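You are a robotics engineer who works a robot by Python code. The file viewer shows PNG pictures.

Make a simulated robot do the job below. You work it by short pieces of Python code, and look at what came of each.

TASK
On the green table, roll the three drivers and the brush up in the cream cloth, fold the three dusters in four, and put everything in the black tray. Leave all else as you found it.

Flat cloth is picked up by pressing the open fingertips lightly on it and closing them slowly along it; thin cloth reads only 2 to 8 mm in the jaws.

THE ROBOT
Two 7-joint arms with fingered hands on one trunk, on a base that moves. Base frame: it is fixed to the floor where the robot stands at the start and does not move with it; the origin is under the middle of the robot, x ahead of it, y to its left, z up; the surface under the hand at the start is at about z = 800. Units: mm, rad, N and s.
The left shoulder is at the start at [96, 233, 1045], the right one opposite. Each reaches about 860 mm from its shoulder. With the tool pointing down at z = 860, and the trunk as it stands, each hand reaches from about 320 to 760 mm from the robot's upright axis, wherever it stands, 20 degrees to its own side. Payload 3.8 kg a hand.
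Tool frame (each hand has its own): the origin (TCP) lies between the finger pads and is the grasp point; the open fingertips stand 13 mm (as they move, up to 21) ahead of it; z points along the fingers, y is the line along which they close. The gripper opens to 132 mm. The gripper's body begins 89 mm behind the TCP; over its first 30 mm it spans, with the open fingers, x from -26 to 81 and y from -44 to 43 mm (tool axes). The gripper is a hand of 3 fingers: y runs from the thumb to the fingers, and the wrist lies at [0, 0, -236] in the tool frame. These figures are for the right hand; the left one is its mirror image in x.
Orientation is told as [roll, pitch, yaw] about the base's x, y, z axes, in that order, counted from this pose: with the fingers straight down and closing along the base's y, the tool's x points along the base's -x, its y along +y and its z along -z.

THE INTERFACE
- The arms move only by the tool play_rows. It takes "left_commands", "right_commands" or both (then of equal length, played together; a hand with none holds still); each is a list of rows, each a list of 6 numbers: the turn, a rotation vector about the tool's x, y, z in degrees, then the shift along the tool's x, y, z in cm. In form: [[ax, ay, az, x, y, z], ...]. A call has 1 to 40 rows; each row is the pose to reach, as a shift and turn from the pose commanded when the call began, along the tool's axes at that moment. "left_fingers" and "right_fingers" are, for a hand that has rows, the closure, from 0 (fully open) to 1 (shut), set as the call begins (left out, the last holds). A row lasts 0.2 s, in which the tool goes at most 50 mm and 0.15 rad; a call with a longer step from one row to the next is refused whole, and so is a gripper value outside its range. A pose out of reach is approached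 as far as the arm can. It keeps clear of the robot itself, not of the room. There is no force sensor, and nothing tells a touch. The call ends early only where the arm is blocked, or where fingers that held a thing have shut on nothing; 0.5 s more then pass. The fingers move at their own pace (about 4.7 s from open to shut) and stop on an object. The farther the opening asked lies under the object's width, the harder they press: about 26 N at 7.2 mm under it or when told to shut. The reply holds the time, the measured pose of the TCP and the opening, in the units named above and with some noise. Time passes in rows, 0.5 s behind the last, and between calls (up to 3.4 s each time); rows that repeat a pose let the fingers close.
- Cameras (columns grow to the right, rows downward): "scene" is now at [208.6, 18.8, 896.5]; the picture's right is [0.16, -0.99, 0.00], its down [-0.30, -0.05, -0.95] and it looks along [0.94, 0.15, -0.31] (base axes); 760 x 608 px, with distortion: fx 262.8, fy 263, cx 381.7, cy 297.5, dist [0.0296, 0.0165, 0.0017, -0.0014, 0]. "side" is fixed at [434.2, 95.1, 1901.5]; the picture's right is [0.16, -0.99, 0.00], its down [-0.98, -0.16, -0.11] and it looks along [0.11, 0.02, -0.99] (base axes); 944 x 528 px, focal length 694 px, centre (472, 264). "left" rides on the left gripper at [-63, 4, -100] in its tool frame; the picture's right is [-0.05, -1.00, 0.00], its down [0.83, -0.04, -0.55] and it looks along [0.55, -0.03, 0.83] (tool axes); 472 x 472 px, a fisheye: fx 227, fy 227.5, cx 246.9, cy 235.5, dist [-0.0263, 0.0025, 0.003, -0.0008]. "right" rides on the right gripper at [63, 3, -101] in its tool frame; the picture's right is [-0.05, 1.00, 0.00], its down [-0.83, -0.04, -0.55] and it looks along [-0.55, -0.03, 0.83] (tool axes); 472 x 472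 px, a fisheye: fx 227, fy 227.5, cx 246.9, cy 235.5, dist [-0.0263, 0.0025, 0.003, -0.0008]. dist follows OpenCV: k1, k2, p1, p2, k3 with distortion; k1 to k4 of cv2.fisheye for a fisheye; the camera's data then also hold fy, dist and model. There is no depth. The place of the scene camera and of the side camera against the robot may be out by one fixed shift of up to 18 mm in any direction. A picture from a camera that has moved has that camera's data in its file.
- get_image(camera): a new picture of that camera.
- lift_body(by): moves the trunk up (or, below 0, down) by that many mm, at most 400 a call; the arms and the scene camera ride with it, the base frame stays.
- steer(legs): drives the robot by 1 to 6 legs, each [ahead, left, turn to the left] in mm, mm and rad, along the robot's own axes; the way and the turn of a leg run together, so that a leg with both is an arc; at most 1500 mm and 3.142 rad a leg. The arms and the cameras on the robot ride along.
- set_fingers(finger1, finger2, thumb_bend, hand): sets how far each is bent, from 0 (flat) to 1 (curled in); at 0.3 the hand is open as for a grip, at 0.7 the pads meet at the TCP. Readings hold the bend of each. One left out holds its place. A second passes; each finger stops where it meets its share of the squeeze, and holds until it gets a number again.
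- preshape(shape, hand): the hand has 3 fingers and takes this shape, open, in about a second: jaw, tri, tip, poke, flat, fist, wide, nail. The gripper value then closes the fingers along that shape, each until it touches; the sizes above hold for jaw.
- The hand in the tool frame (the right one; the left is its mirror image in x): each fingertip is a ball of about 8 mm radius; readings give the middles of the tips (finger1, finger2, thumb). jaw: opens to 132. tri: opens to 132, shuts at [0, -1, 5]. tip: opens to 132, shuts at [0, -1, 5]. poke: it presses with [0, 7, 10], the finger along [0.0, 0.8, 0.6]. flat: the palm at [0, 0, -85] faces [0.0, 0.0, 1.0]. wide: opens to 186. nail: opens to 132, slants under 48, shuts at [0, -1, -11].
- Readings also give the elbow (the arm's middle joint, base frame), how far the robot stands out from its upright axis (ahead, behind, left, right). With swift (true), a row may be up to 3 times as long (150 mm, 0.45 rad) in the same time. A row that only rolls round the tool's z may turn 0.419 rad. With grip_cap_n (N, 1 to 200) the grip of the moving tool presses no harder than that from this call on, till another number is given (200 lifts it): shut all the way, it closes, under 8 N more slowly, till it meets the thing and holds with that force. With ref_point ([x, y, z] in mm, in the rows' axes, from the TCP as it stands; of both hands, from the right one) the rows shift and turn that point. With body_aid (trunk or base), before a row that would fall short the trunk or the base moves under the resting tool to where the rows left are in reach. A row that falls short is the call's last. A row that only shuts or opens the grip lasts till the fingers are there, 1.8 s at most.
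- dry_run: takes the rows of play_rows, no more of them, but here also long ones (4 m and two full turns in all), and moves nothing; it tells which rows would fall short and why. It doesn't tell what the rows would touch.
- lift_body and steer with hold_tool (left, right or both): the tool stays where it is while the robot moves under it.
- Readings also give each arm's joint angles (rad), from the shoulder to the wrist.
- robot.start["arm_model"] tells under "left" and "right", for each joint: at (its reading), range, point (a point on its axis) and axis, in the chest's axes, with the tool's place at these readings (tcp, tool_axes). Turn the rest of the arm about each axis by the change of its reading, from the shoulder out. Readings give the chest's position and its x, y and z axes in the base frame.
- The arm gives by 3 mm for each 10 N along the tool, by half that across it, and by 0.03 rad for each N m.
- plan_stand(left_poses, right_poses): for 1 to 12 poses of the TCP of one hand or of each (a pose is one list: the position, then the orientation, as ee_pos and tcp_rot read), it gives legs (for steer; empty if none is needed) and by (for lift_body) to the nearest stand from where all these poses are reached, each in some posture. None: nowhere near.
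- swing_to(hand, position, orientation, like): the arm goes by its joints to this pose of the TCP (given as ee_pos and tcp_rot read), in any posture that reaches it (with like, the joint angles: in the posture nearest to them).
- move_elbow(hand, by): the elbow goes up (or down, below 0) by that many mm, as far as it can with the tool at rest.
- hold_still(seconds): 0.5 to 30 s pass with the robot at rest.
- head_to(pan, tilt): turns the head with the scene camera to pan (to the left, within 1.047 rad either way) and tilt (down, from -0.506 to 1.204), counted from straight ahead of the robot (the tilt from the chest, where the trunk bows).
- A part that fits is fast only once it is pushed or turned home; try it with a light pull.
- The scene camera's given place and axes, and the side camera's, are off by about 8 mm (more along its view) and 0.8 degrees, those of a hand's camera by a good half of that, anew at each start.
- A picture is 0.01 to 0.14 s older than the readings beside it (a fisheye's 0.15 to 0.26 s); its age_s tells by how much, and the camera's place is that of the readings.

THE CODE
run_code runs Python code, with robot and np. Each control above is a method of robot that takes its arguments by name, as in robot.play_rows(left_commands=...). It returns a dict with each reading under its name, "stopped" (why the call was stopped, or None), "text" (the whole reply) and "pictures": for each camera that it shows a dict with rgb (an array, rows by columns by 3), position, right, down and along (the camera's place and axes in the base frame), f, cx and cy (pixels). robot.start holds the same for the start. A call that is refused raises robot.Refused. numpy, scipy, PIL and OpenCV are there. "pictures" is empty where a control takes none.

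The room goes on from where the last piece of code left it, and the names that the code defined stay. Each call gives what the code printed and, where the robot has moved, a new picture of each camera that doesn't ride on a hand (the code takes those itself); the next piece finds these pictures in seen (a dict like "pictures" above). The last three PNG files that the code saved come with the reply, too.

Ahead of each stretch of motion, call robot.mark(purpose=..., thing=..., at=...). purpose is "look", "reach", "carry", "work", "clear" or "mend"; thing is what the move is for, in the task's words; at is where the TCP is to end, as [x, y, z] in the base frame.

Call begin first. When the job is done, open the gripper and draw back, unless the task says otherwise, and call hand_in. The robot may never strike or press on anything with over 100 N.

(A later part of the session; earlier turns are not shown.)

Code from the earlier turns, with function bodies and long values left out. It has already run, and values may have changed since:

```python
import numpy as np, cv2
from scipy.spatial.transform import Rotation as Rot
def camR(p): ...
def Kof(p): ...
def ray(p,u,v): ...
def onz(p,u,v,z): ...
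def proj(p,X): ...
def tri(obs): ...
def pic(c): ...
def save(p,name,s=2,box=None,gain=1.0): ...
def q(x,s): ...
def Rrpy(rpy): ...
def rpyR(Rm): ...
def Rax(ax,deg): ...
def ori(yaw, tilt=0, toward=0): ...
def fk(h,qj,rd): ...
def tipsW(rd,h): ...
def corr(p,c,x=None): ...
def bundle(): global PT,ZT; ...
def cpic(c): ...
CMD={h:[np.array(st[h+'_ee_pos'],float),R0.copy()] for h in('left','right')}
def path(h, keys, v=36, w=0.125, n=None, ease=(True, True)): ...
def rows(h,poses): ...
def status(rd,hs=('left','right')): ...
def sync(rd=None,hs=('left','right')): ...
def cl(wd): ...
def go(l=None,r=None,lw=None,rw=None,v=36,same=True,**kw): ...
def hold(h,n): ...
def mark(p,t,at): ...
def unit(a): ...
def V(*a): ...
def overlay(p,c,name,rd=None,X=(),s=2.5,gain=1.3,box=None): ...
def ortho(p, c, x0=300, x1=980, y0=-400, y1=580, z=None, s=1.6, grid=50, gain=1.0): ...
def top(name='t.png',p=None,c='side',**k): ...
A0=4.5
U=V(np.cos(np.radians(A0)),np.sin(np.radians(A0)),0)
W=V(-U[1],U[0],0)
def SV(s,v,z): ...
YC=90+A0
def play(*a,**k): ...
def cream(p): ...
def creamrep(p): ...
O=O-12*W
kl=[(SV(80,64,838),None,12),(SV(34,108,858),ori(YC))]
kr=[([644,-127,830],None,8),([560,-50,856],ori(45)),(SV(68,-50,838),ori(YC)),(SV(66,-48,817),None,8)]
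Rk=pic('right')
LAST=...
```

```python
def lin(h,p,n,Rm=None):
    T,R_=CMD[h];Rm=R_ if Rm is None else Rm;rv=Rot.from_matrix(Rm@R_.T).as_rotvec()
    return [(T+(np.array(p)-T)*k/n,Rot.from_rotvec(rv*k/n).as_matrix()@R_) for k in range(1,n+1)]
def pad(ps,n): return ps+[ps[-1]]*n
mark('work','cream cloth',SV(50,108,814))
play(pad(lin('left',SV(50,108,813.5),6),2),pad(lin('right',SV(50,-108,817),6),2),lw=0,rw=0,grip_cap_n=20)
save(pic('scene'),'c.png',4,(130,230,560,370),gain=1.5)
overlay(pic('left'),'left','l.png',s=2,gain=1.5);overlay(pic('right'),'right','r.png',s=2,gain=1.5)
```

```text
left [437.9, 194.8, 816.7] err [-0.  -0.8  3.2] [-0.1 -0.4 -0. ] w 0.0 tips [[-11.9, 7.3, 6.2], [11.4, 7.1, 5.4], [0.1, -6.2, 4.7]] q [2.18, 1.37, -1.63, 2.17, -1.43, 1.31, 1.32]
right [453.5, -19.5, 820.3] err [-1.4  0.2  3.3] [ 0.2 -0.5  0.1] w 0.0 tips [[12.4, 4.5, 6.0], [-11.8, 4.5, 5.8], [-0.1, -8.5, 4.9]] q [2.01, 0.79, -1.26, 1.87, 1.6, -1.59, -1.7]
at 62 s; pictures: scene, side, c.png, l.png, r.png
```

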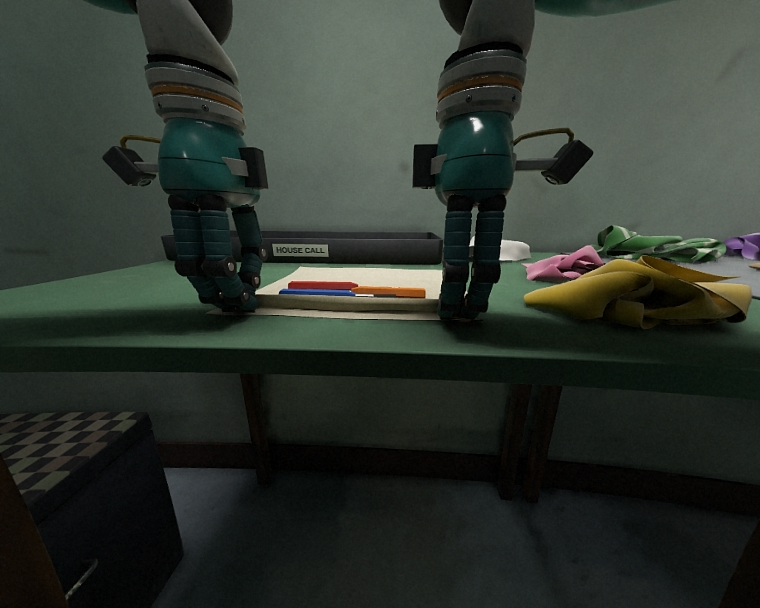

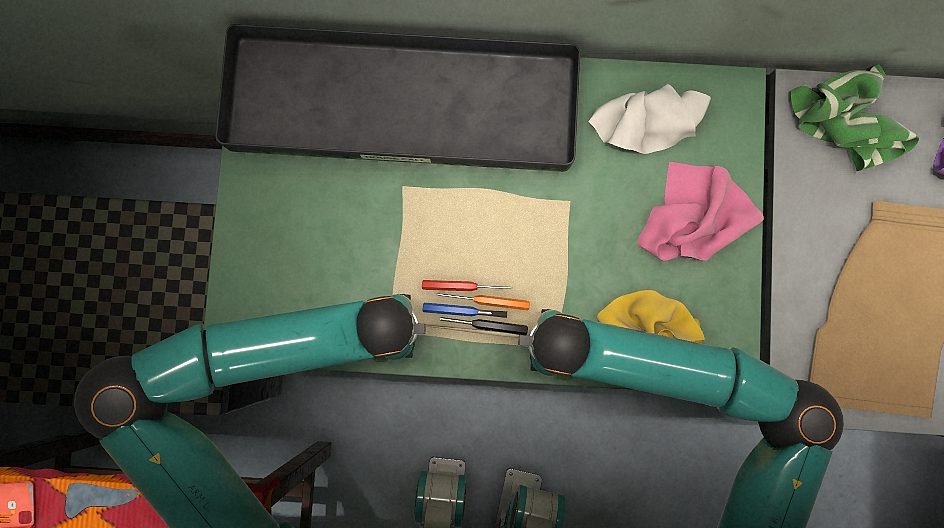

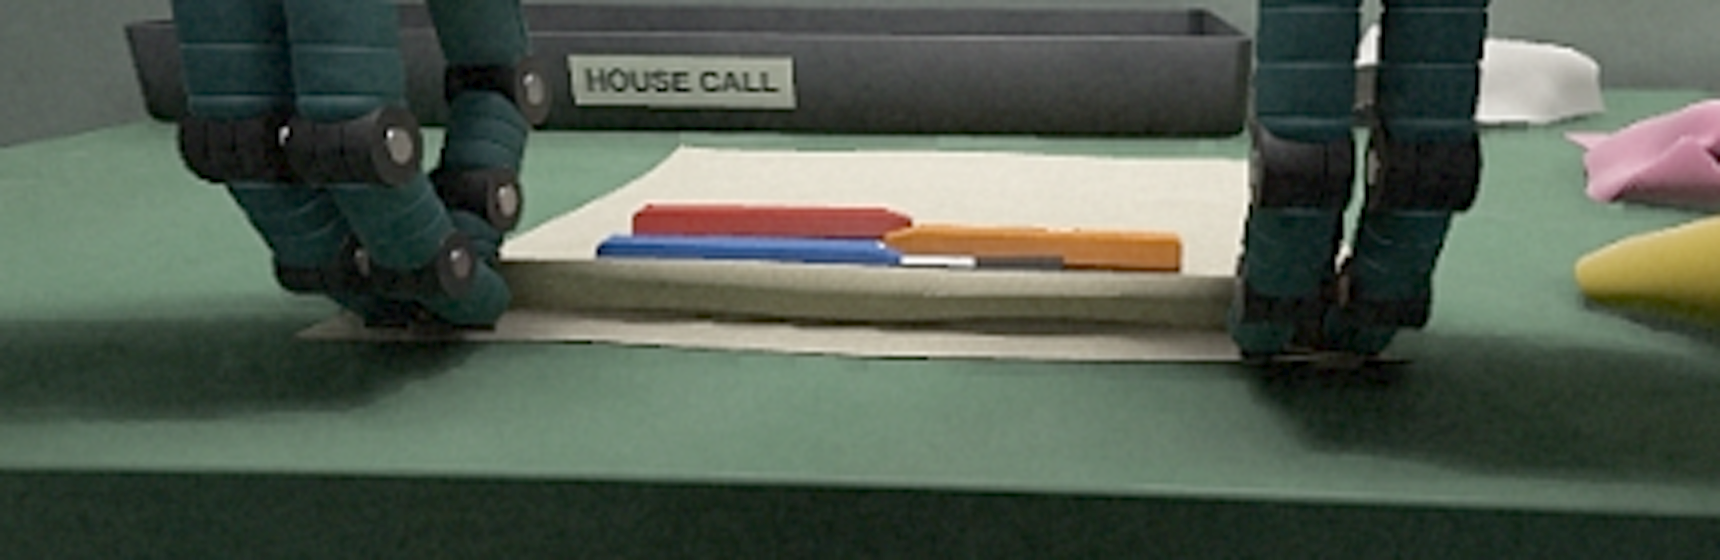

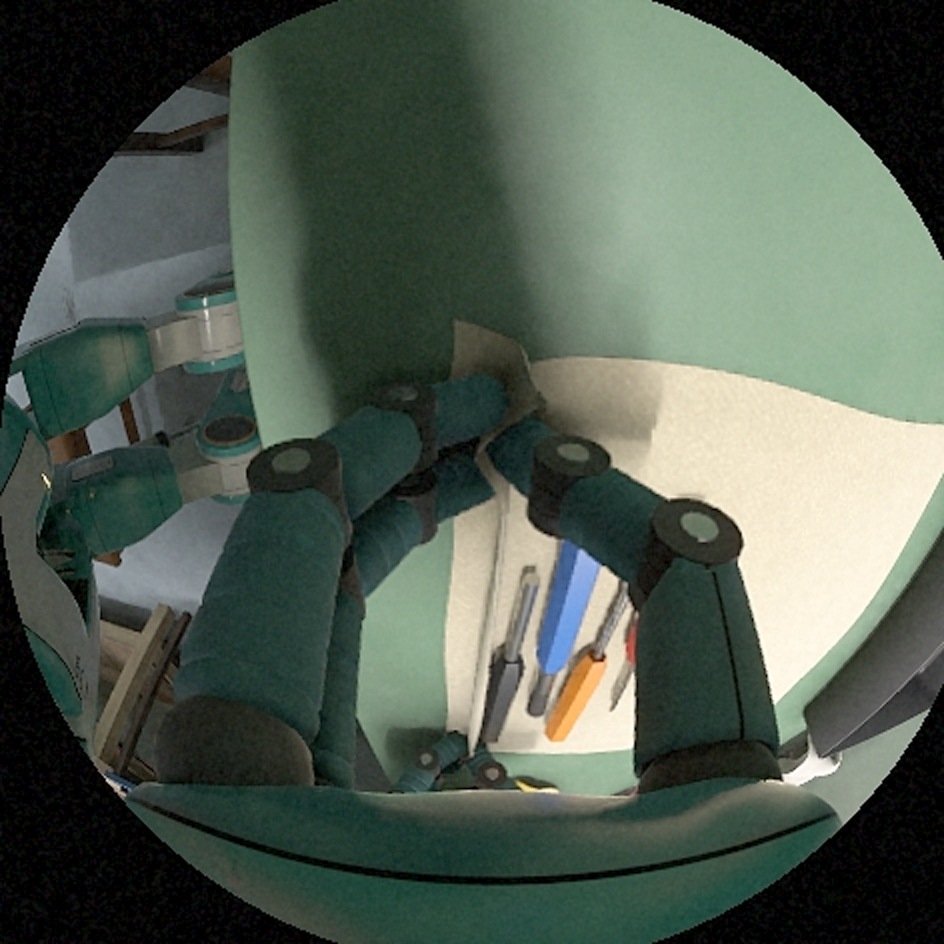

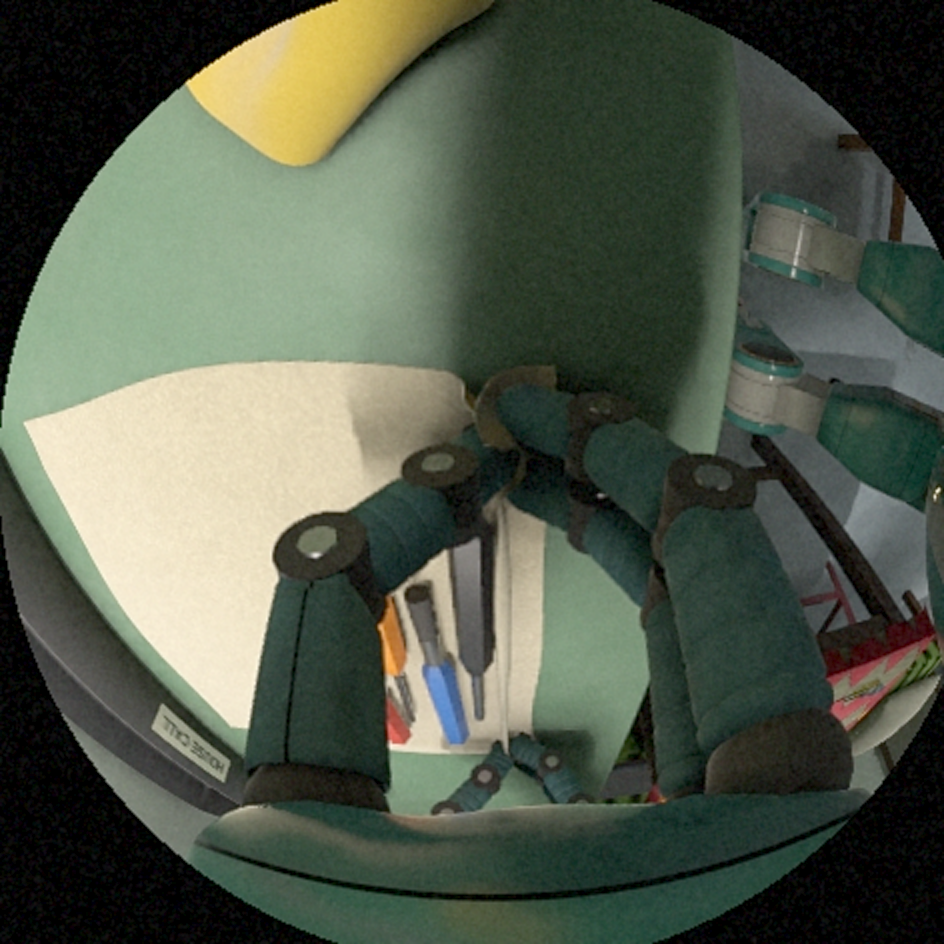

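```python
def rollori(t): return ori(YC,t,A0+180)   # t>0: wrist forward, fingers pointing back
def both(keys,v0=108,**kw):
    # keys: (s,z,tilt[,speed[,half-width]]); z as for the left hand
    L_=[(SV(k[0],k[4] if len(k)>4 else v0,k[1]),rollori(k[2]),k[3] if len(k)>3 else 14) for k in keys]
    R_=[(SV(k[0],-(k[4] if len(k)>4 else v0),k[1]+3.5),rollori(k[2]),k[3] if len(k)>3 else 14) for k in keys]
    return go(l=L_,r=R_,**kw)
def look(box=(130,180,560,370),s=4,hs=2):
    save(pic('scene'),'c.png',s,box,gain=1.4);overlay(pic('left'),'left','l.png',s=hs,gain=1.5);overlay(pic('right'),'right','r.png',s=hs,gain=1.5)
mark('work','cream cloth',SV(105,108,872))
both([(58,835,0,8,109),(80,856,4,8,110),(105,872,10,8,110)])
look()
```

```text
left [492.5, 200.1, 872.0] err [-0.1 -1.8  0. ] [-0.4 -0.3 -0.1] w 0.0 tips [[-11.9, 4.5, 4.5], [12.5, 5.0, 5.1], [0.0, -6.8, 3.5]] q [2.25, 1.26, -1.6, 1.76, -1.15, 1.53, 1.02]
right [509.4, -16.3, 875.8] err [-0.4  1.1  0.3] [ 0.  -0.2  0.2] w 0.0 tips [[12.4, 4.5, 6.0], [-11.2, 4.3, 4.1], [0.6, -7.7, 4.9]] q [2.1, 0.69, -1.22, 1.42, 1.8, -1.76, -2.0]
at 67 s; pictures: scene, side, c.png, l.png, r.png
```

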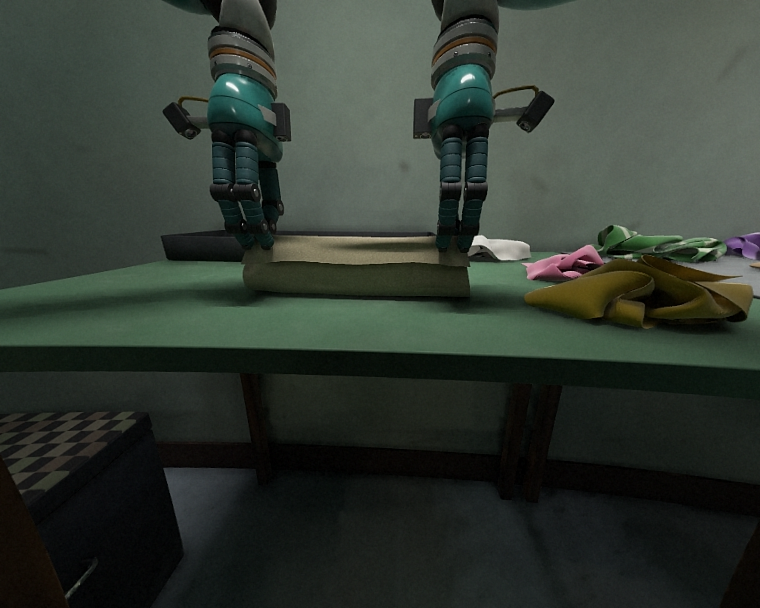

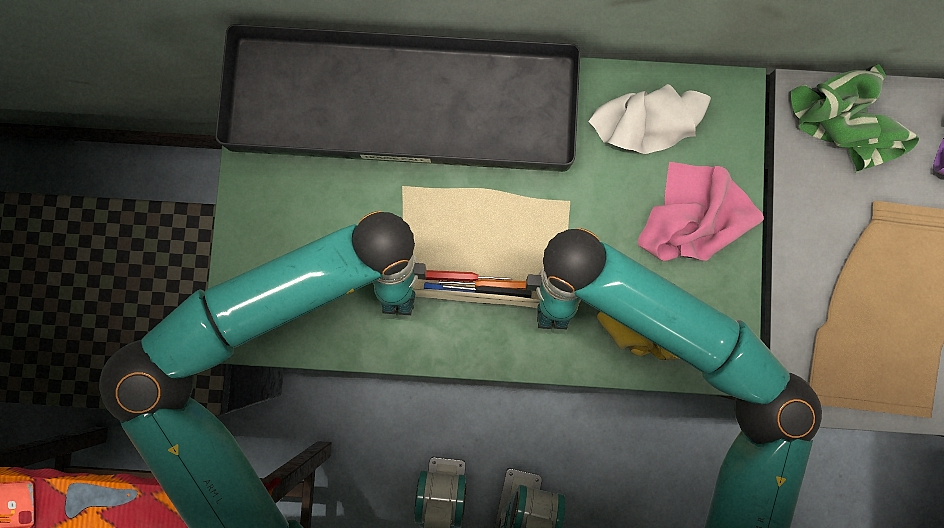

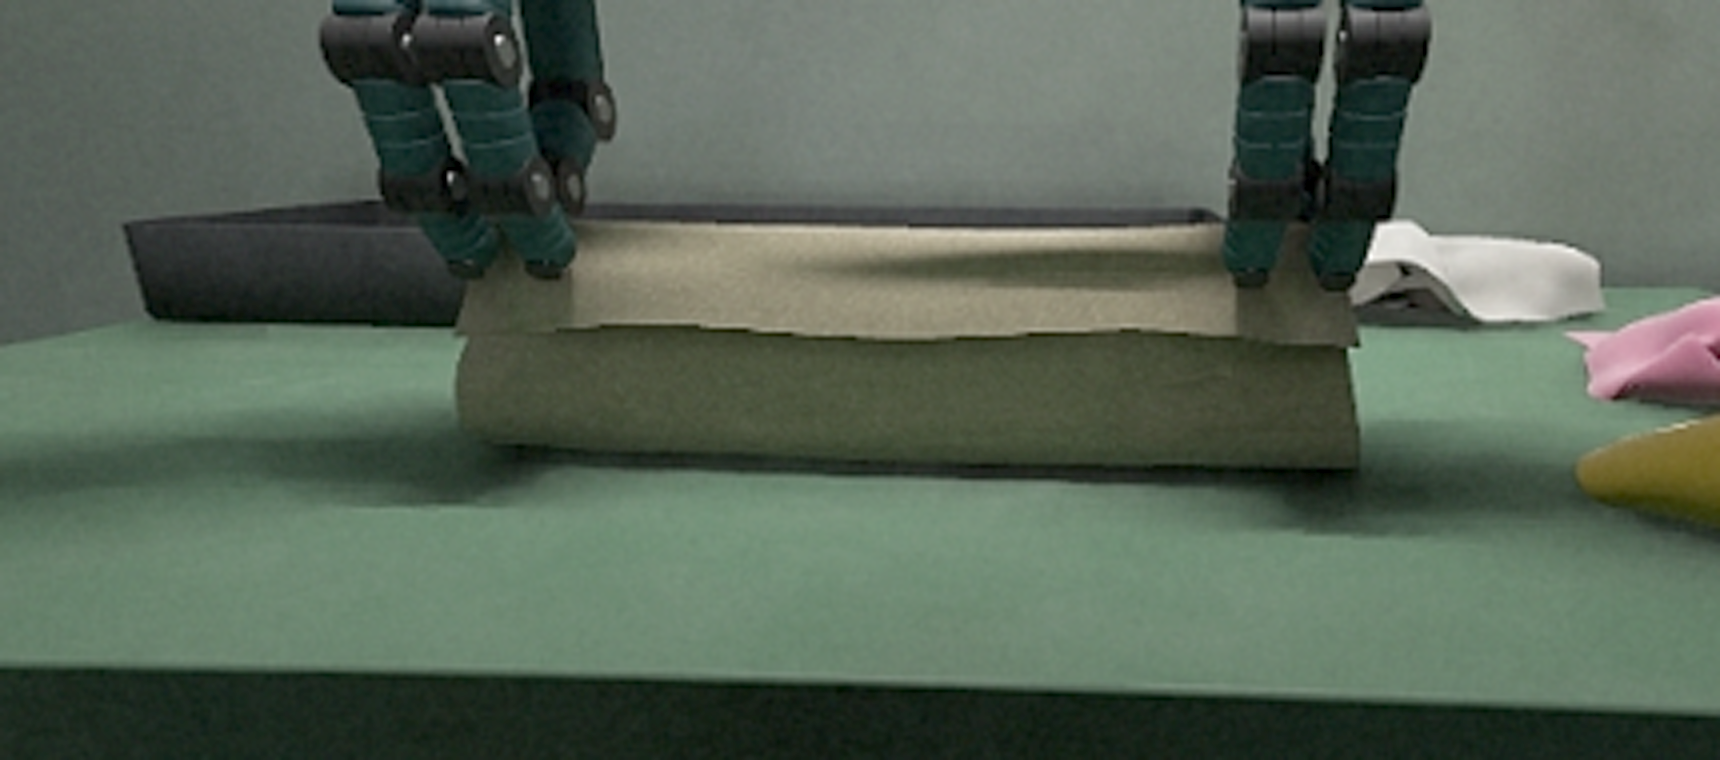

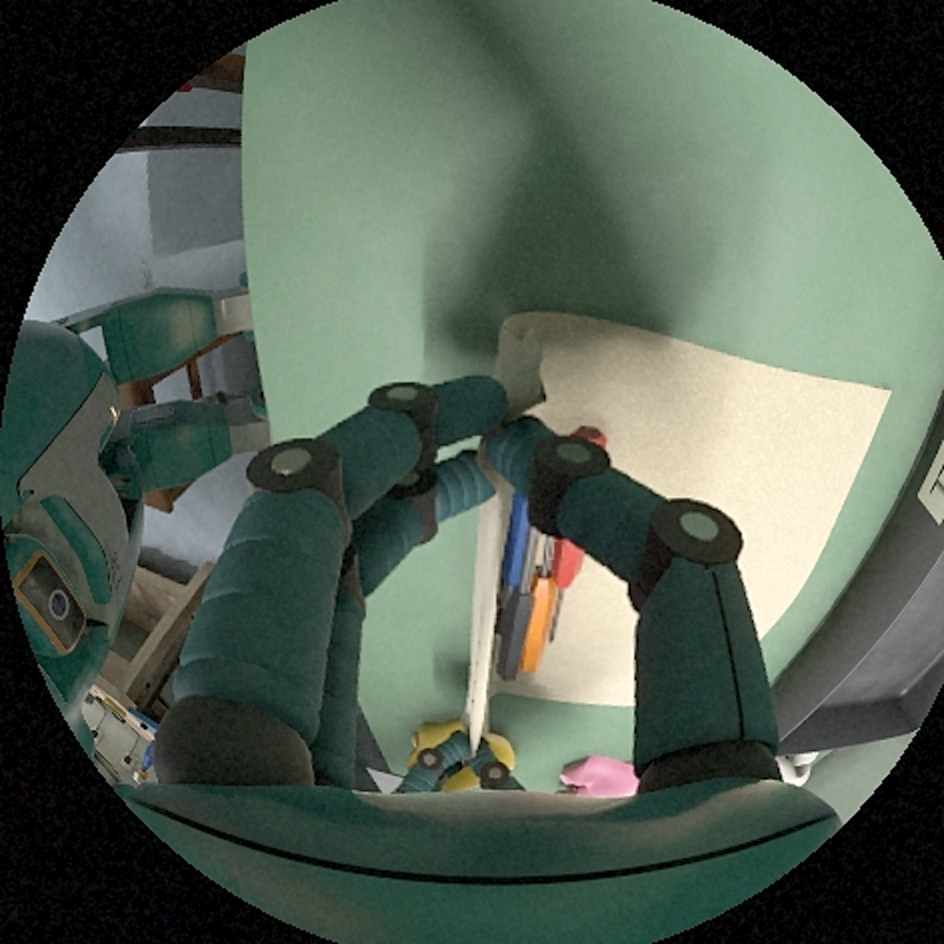

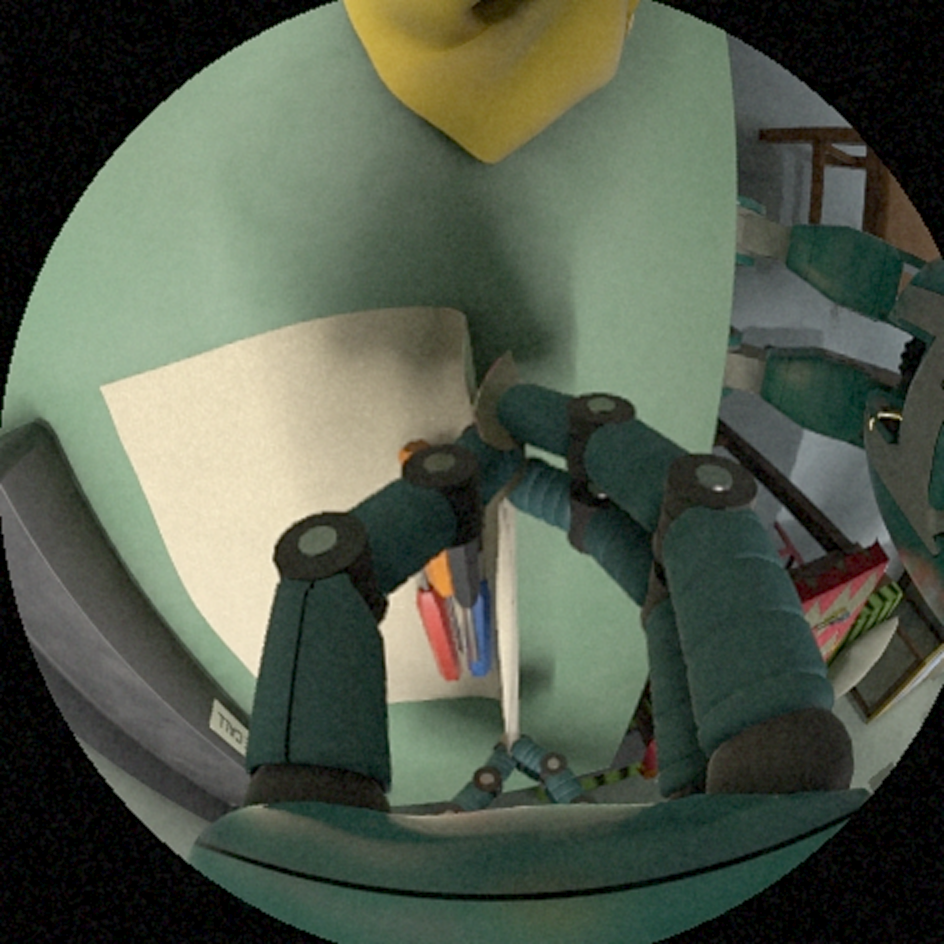

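```python
top('t.png',x0=440,x1=720,y0=-120,y1=300,s=3,z=815)
mark('work','cream cloth',SV(158,110,828))
ks=[(130,862,16,9,110),(150,843,22,9,110),(158,828,25,7,110)]
both(ks,dry=True);both(ks)
look()
```

```text
every row is in reach
left fingertips at the last pose, as now bent (base frame): [[538.0, 218.0, 825.0], [540.0, 194.0, 825.0], [550.0, 206.0, 821.0]]
right fingertips at the last pose, as now bent (base frame): [[557.0, -26.0, 828.0], [555.0, -2.0, 829.0], [567.0, -13.0, 824.0]]
left [545.6, 204.2, 828.8] err [ 0.2 -1.9  0.8] [-0.  0.  0.] w 0.0 tips [[-11.9, 4.5, 4.5], [12.5, 5.0, 5.1], [0.0, -6.8, 3.5]] q [2.12, 0.97, -1.62, 1.18, -1.04, 1.74, 0.71]
right [561.0, -11.3, 832.3] err [-1.7  1.9  0.8] [0.4 0.1 0.2] w 0.0 tips [[12.4, 4.5, 6.0], [-11.2, 4.3, 4.1], [0.6, -7.7, 4.9]] q [2.1, 0.36, -1.27, 0.61, 1.81, -1.94, -2.47]
at 77 s; pictures: scene, side, c.png, l.png, r.png
```

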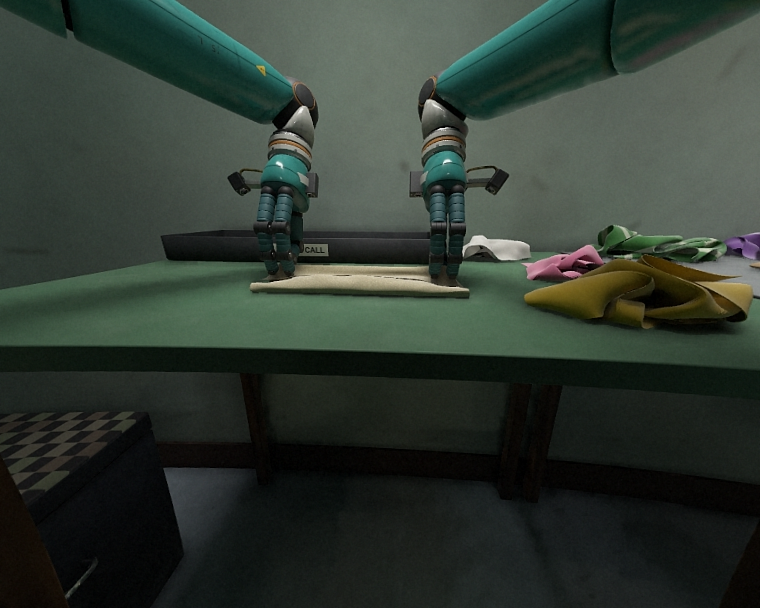

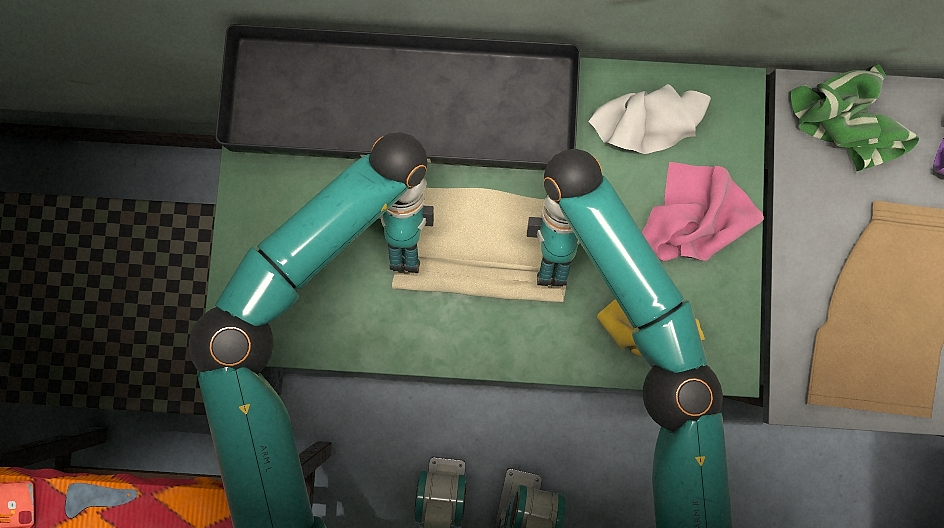

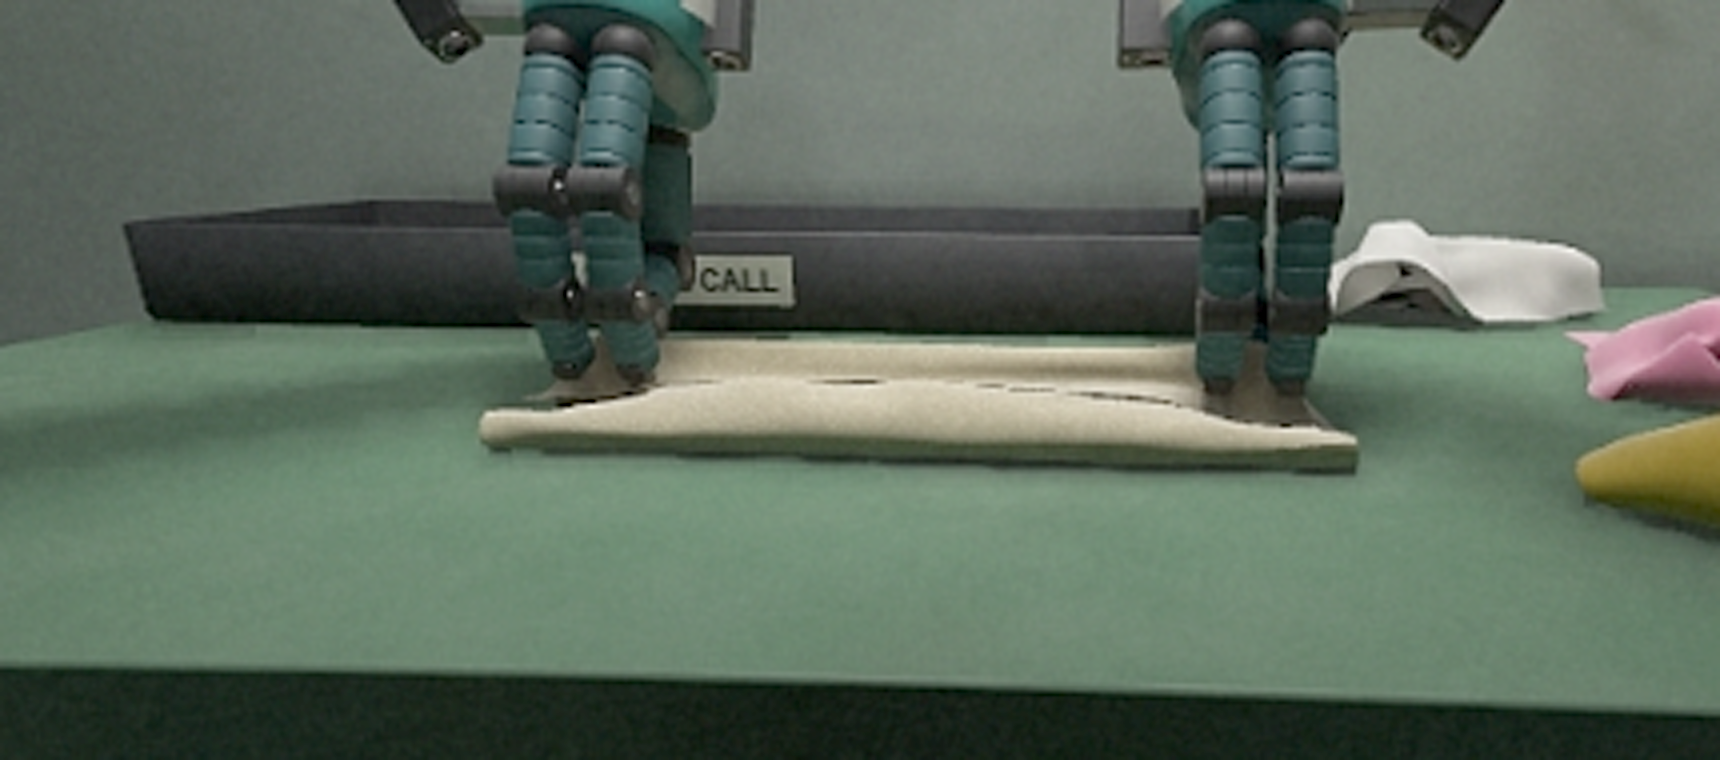

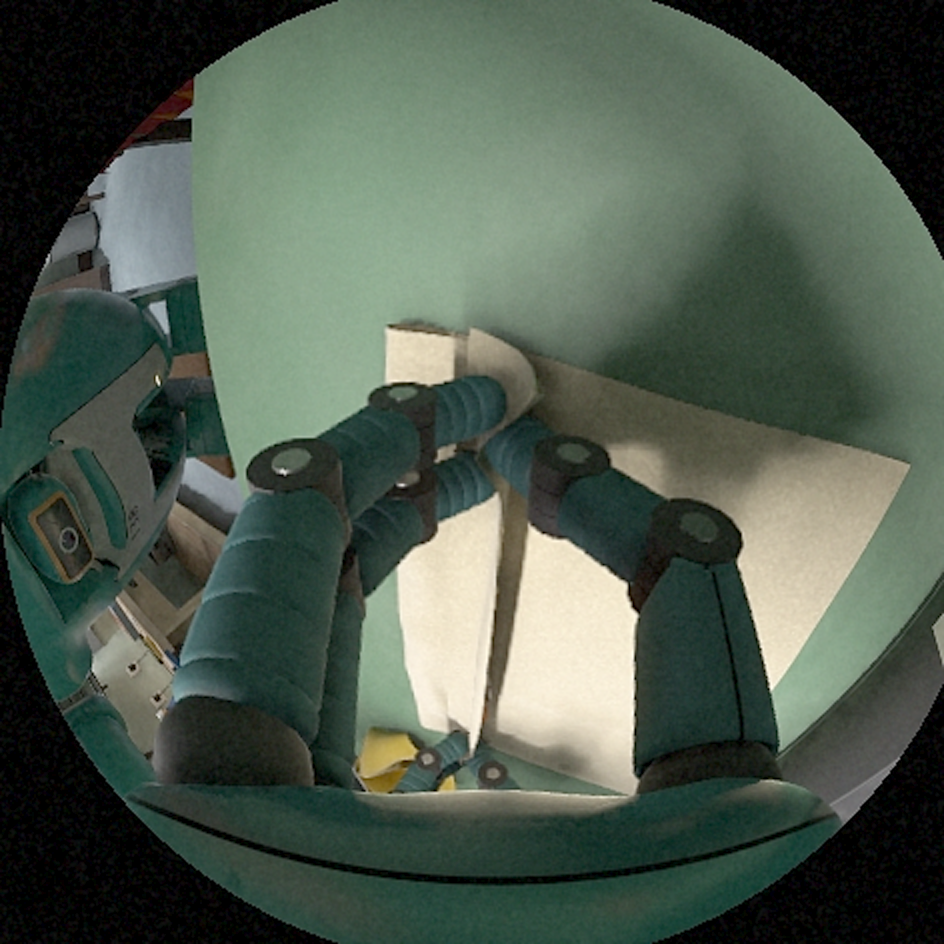

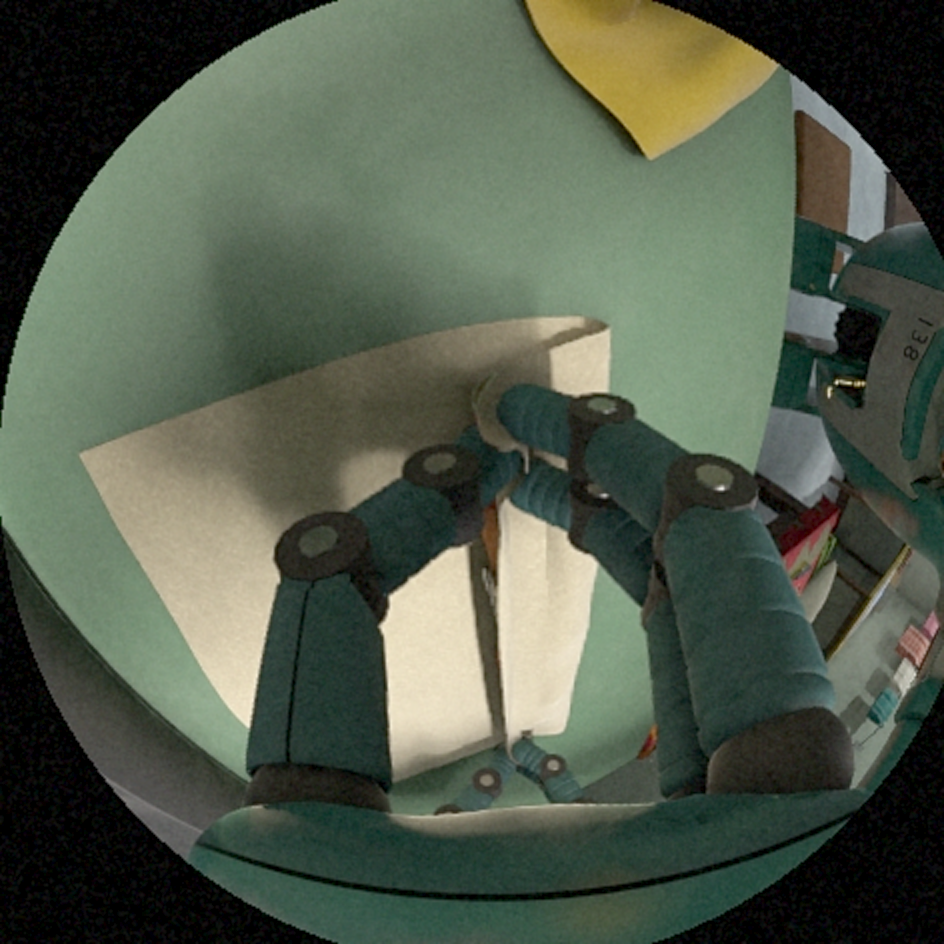

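```python
mark('work','cream cloth',SV(160,109,821))
both([(160,821,18,4,109)],quiet=True)
mark('clear','cream cloth',SV(215,108,850))
play(hold('left',3),hold('right',3),lw=26,rw=26,quiet=True)
both([(176,846,10,10,108),(215,852,3,16,108),(247,836,0,12,108)])
look(hs=2)
top('c.png',x0=440,x1=720,y0=-120,y1=300,s=3,z=812)
```

```text
left [634.5, 211.2, 835.5] err [ 0.2  0.1 -0.5] [ 0.3  0.1 -0. ] w 26.0 tips [[-12.1, 20.6, 4.7], [12.2, 21.1, 4.9], [0.3, -21.7, 4.3]] q [2.17, 1.01, -1.63, 1.24, -1.3, 1.44, 0.74]
right [650.7, -4.3, 839.7] err [-0.6 -0.   0.2] [ 0.1 -0.1  0. ] w 27.2 tips [[11.7, 21.1, 4.8], [-12.0, 20.4, 5.6], [-0.3, -21.8, 3.7]] q [2.14, 0.42, -1.31, 0.73, 1.6, -1.62, -2.45]
at 82 s; pictures: scene, side, l.png, r.png, c.png
```

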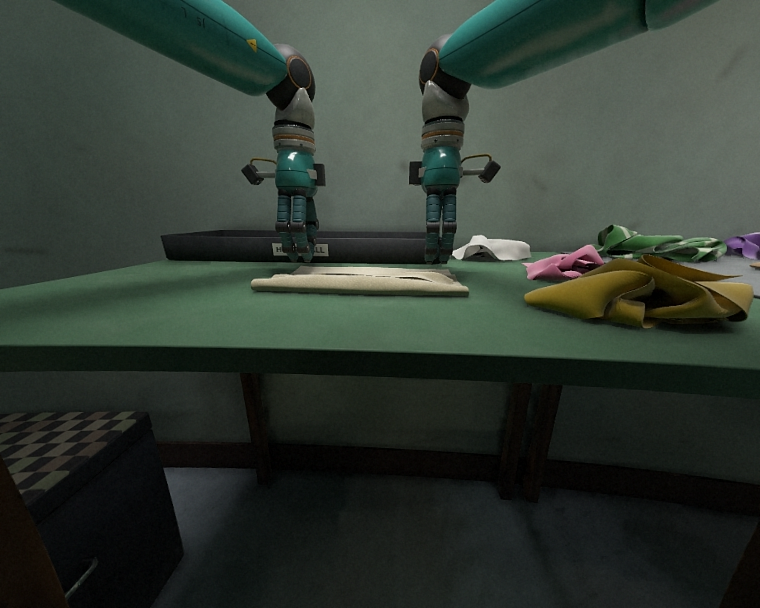

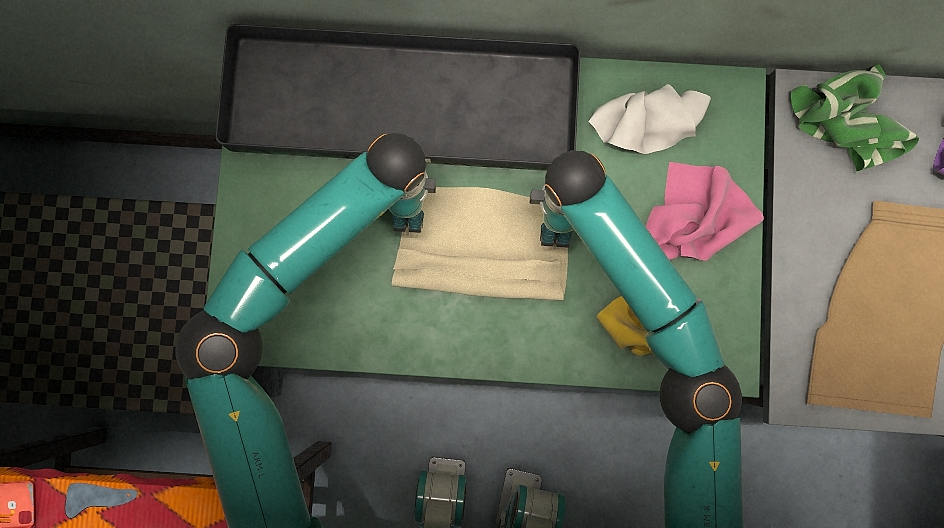

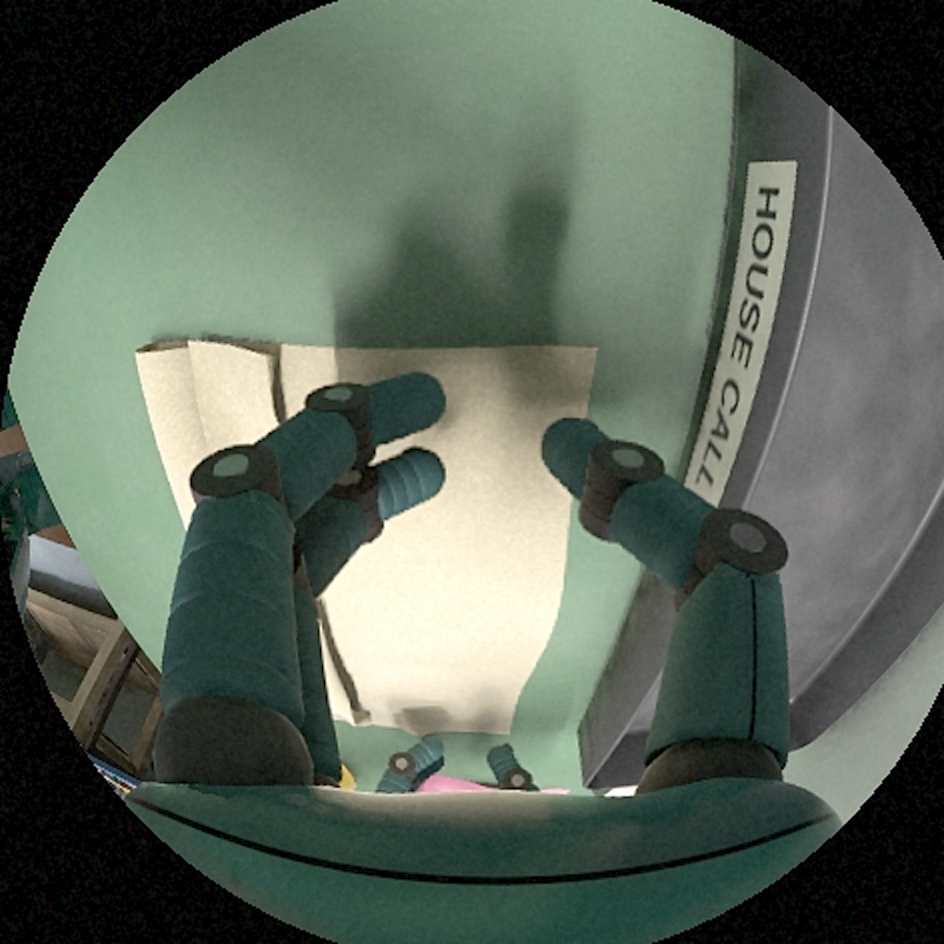

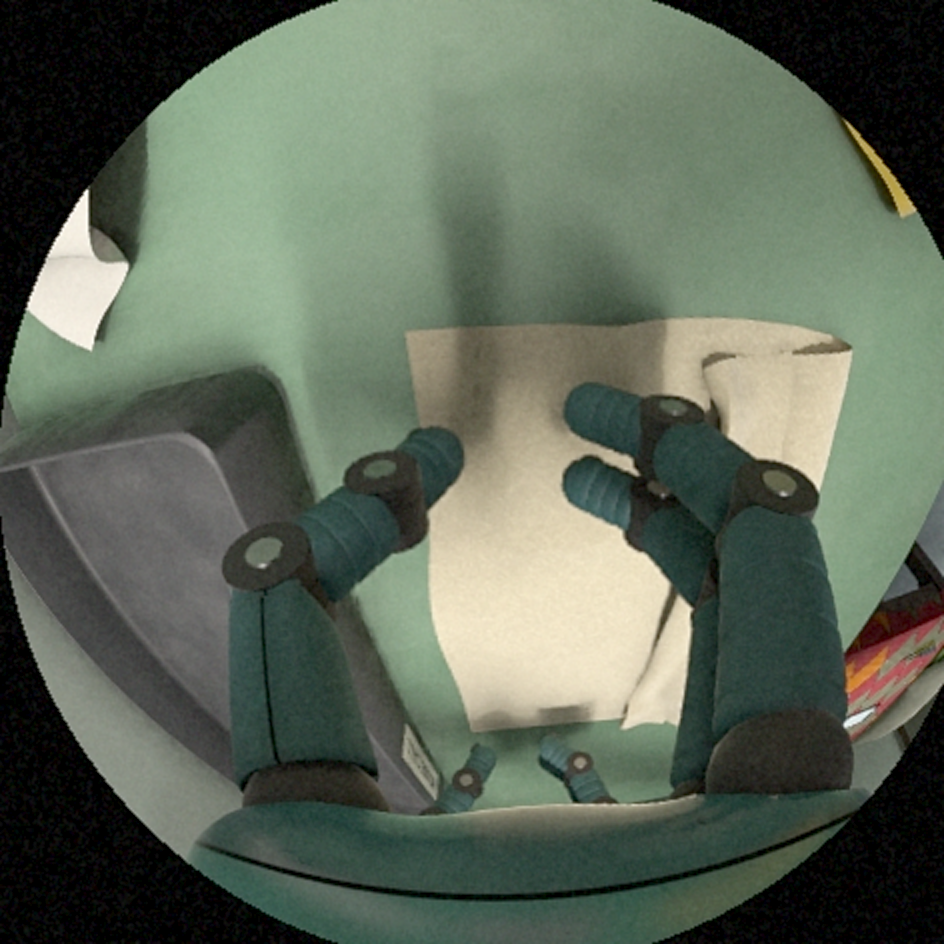

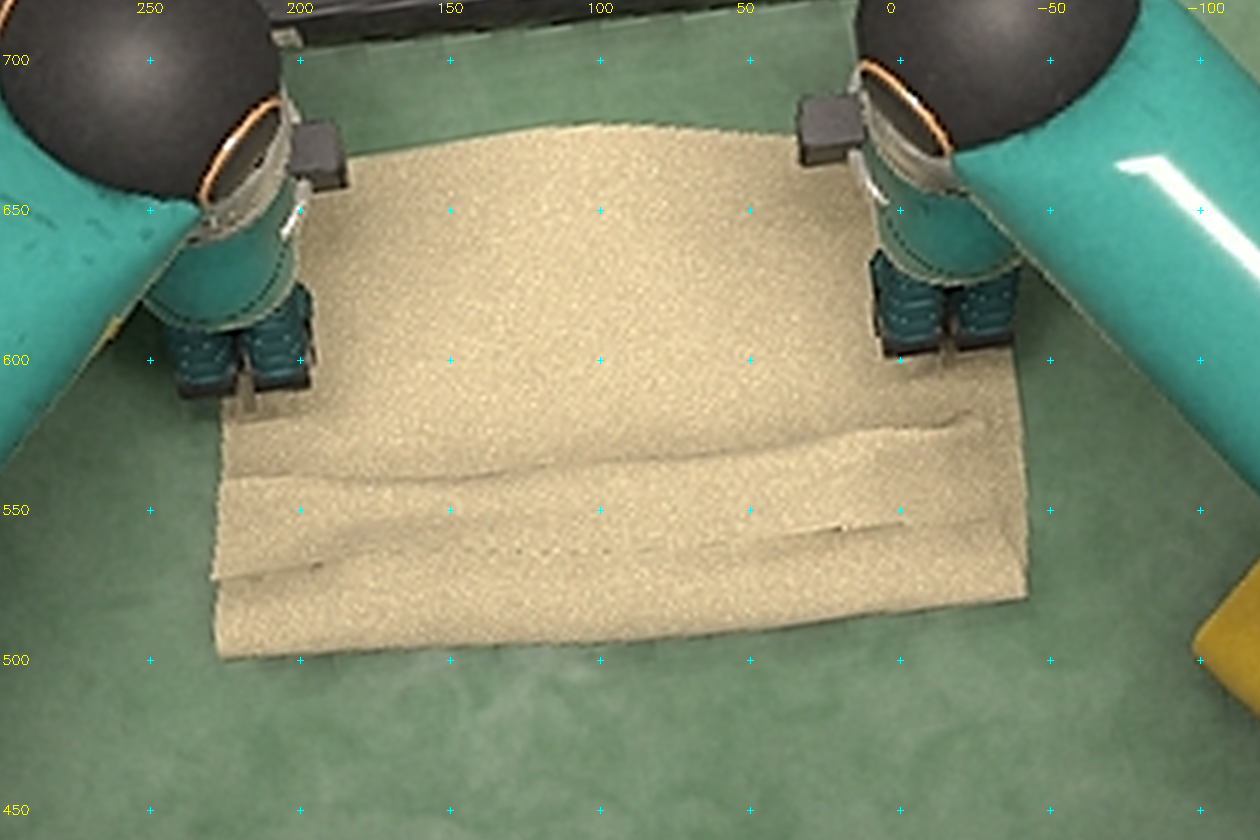

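```python
def sv(P): return np.round([(P-O)@U,(P-O)@W,P[2]],1)
Lp=cpic('left');Rp=cpic('right')
print('FL',sv(onz(Lp,*q((597,348),2),803.5)),'FR',sv(onz(Rp,*q((407,332),2),806.5)),'rear',sv(onz(Lp,*q((136,351),2),808)),sv(onz(Rp,*q((852,350),2),811)))
mark('reach','cream cloth',SV(253,110,814))
both([(253,813.8,0,7,110)],lw=22,rw=22)
overlay(pic('left'),'left','l.png',s=3,gain=1.5,box=(120,120,380,330));overlay(pic('right'),'right','r.png',s=3,gain=1.5,box=(120,120,380,330))
```

```text
FL [279.5 128.2 803.5] FR [ 279.7 -135.5  806.5] rear [112.5 129.2 808. ] [ 119.3 -133.1  811. ]
left [640.3, 213.4, 816.8] err [ 0.2 -0.1  3. ] [ 0.2  0.  -0.1] w 21.6 tips [[-12.3, 18.9, 5.4], [12.6, 19.0, 5.4], [-0.3, -20.1, 3.7]] q [2.14, 0.99, -1.63, 1.2, -1.31, 1.41, 0.72]
right [656.7, -5.2, 819.5] err [-0.7  0.6  2.2] [ 0.1 -0.2  0. ] w 22.4 tips [[12.4, 18.2, 4.5], [-11.9, 17.8, 5.0], [0.0, -18.9, 3.9]] q [2.12, 0.39, -1.31, 0.67, 1.58, -1.59, -2.48]
at 84 s; pictures: scene, side, l.png, r.png
```

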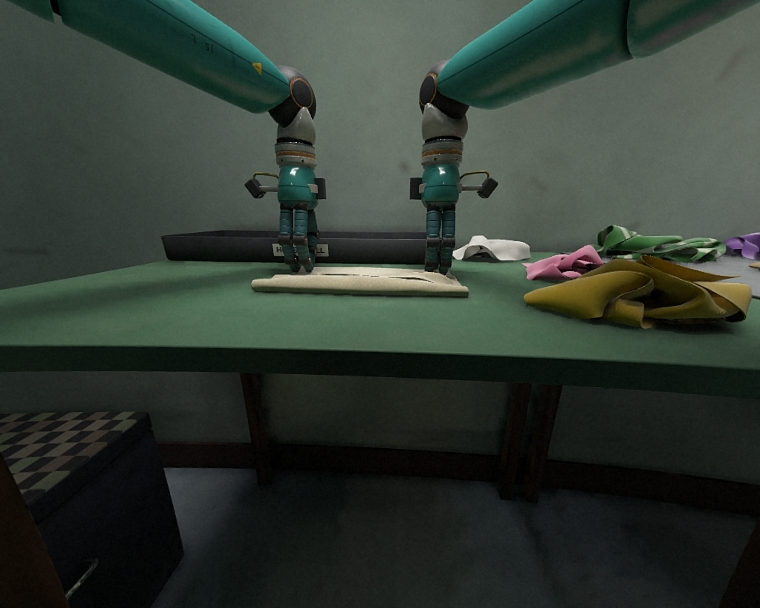

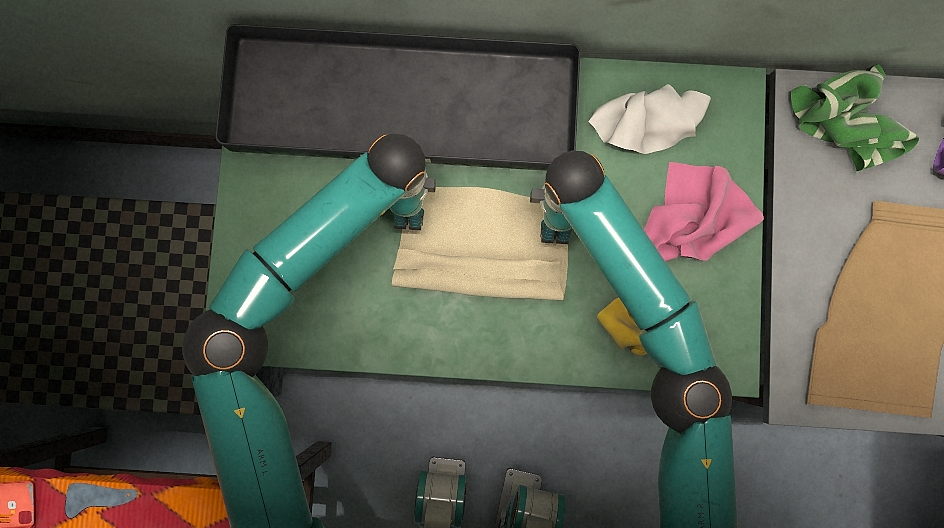

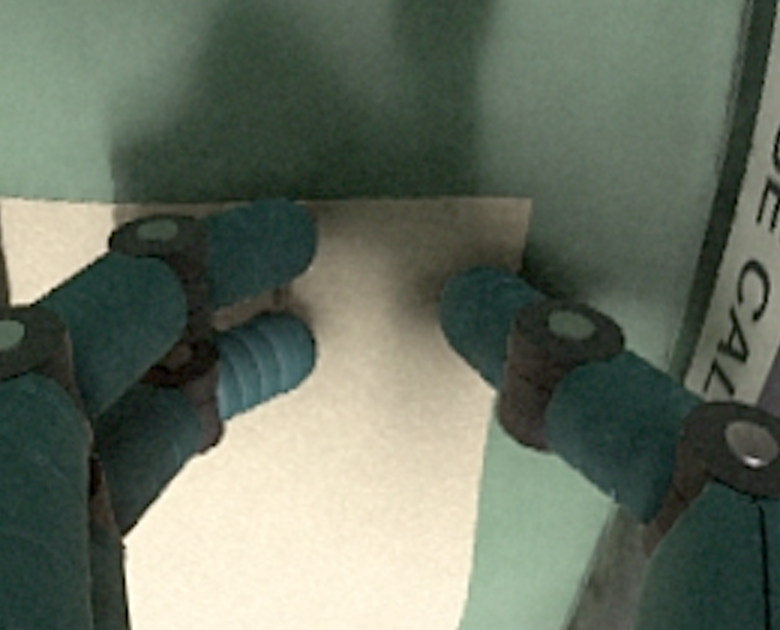

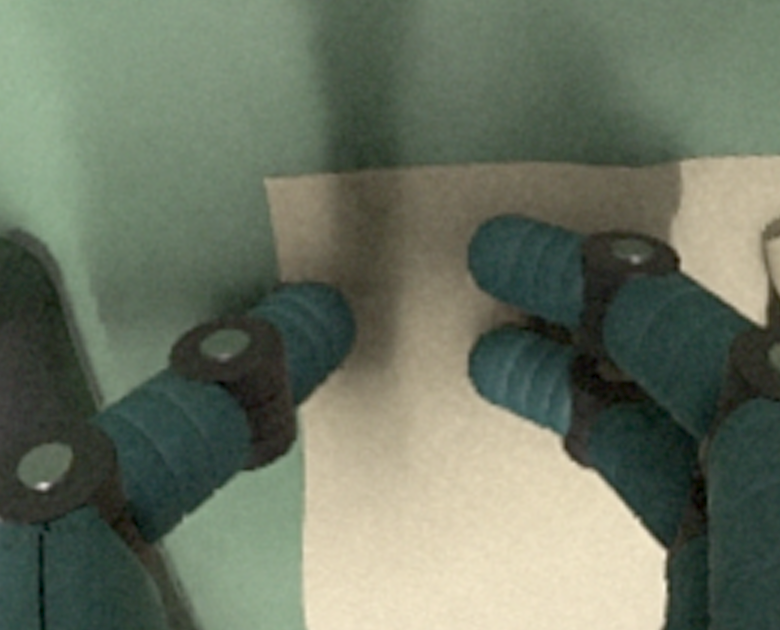

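```python
mark('work','cream cloth',SV(160,110,895))
play(pad(lin('left',SV(243,110,814),4),2),pad(lin('right',SV(243,-110,817.5),4),2),lw=0,rw=0,grip_cap_n=20)
overlay(pic('left'),'left','l0.png',s=3,gain=1.5,box=(120,120,380,330))
both([(236,838,0,8,110),(205,876,-8,10,111),(160,896,-18,10,111)])
look()
```

```text
left [630.3, 212.1, 817.0] err [ 0.1 -0.7  3. ] [ 0.2 -0.1 -0.1] w 0.0 tips [[-12.2, 3.2, 5.9], [11.7, 3.0, 4.8], [-0.2, -7.7, 3.9]] q [2.14, 1.02, -1.63, 1.27, -1.32, 1.4, 0.76]
right [647.2, -5.9, 821.0] err [-0.2  0.7  3.5] [ 0.1 -0.4 -0. ] w 0.0 tips [[12.3, 0.9, 5.8], [-12.0, 4.2, 5.3], [-0.2, -5.2, 5.4]] q [2.1, 0.44, -1.3, 0.79, 1.58, -1.59, -2.42]
left [546.9, 206.5, 895.7] err [-0.4 -0.7 -0.3] [ 0.  -0.1  0.1] w 0.0 tips [[-11.9, 2.0, 5.0], [11.7, 3.0, 4.8], [-0.3, -5.9, 3.5]] q [2.33, 1.36, -1.62, 2.0, -1.57, 1.32, 1.23]
right [564.2, -14.1, 900.1] err [-0.6 -0.   0.6] [-0.2 -0.   0.2] w 0.0 tips [[12.1, -1.8, 4.8], [-11.5, -1.8, 2.6], [-0.4, 0.5, 2.4]] q [2.19, 0.8, -1.31, 1.69, 1.46, -1.53, -1.85]
at 89 s; pictures: scene, side, c.png, l.png, r.png
```

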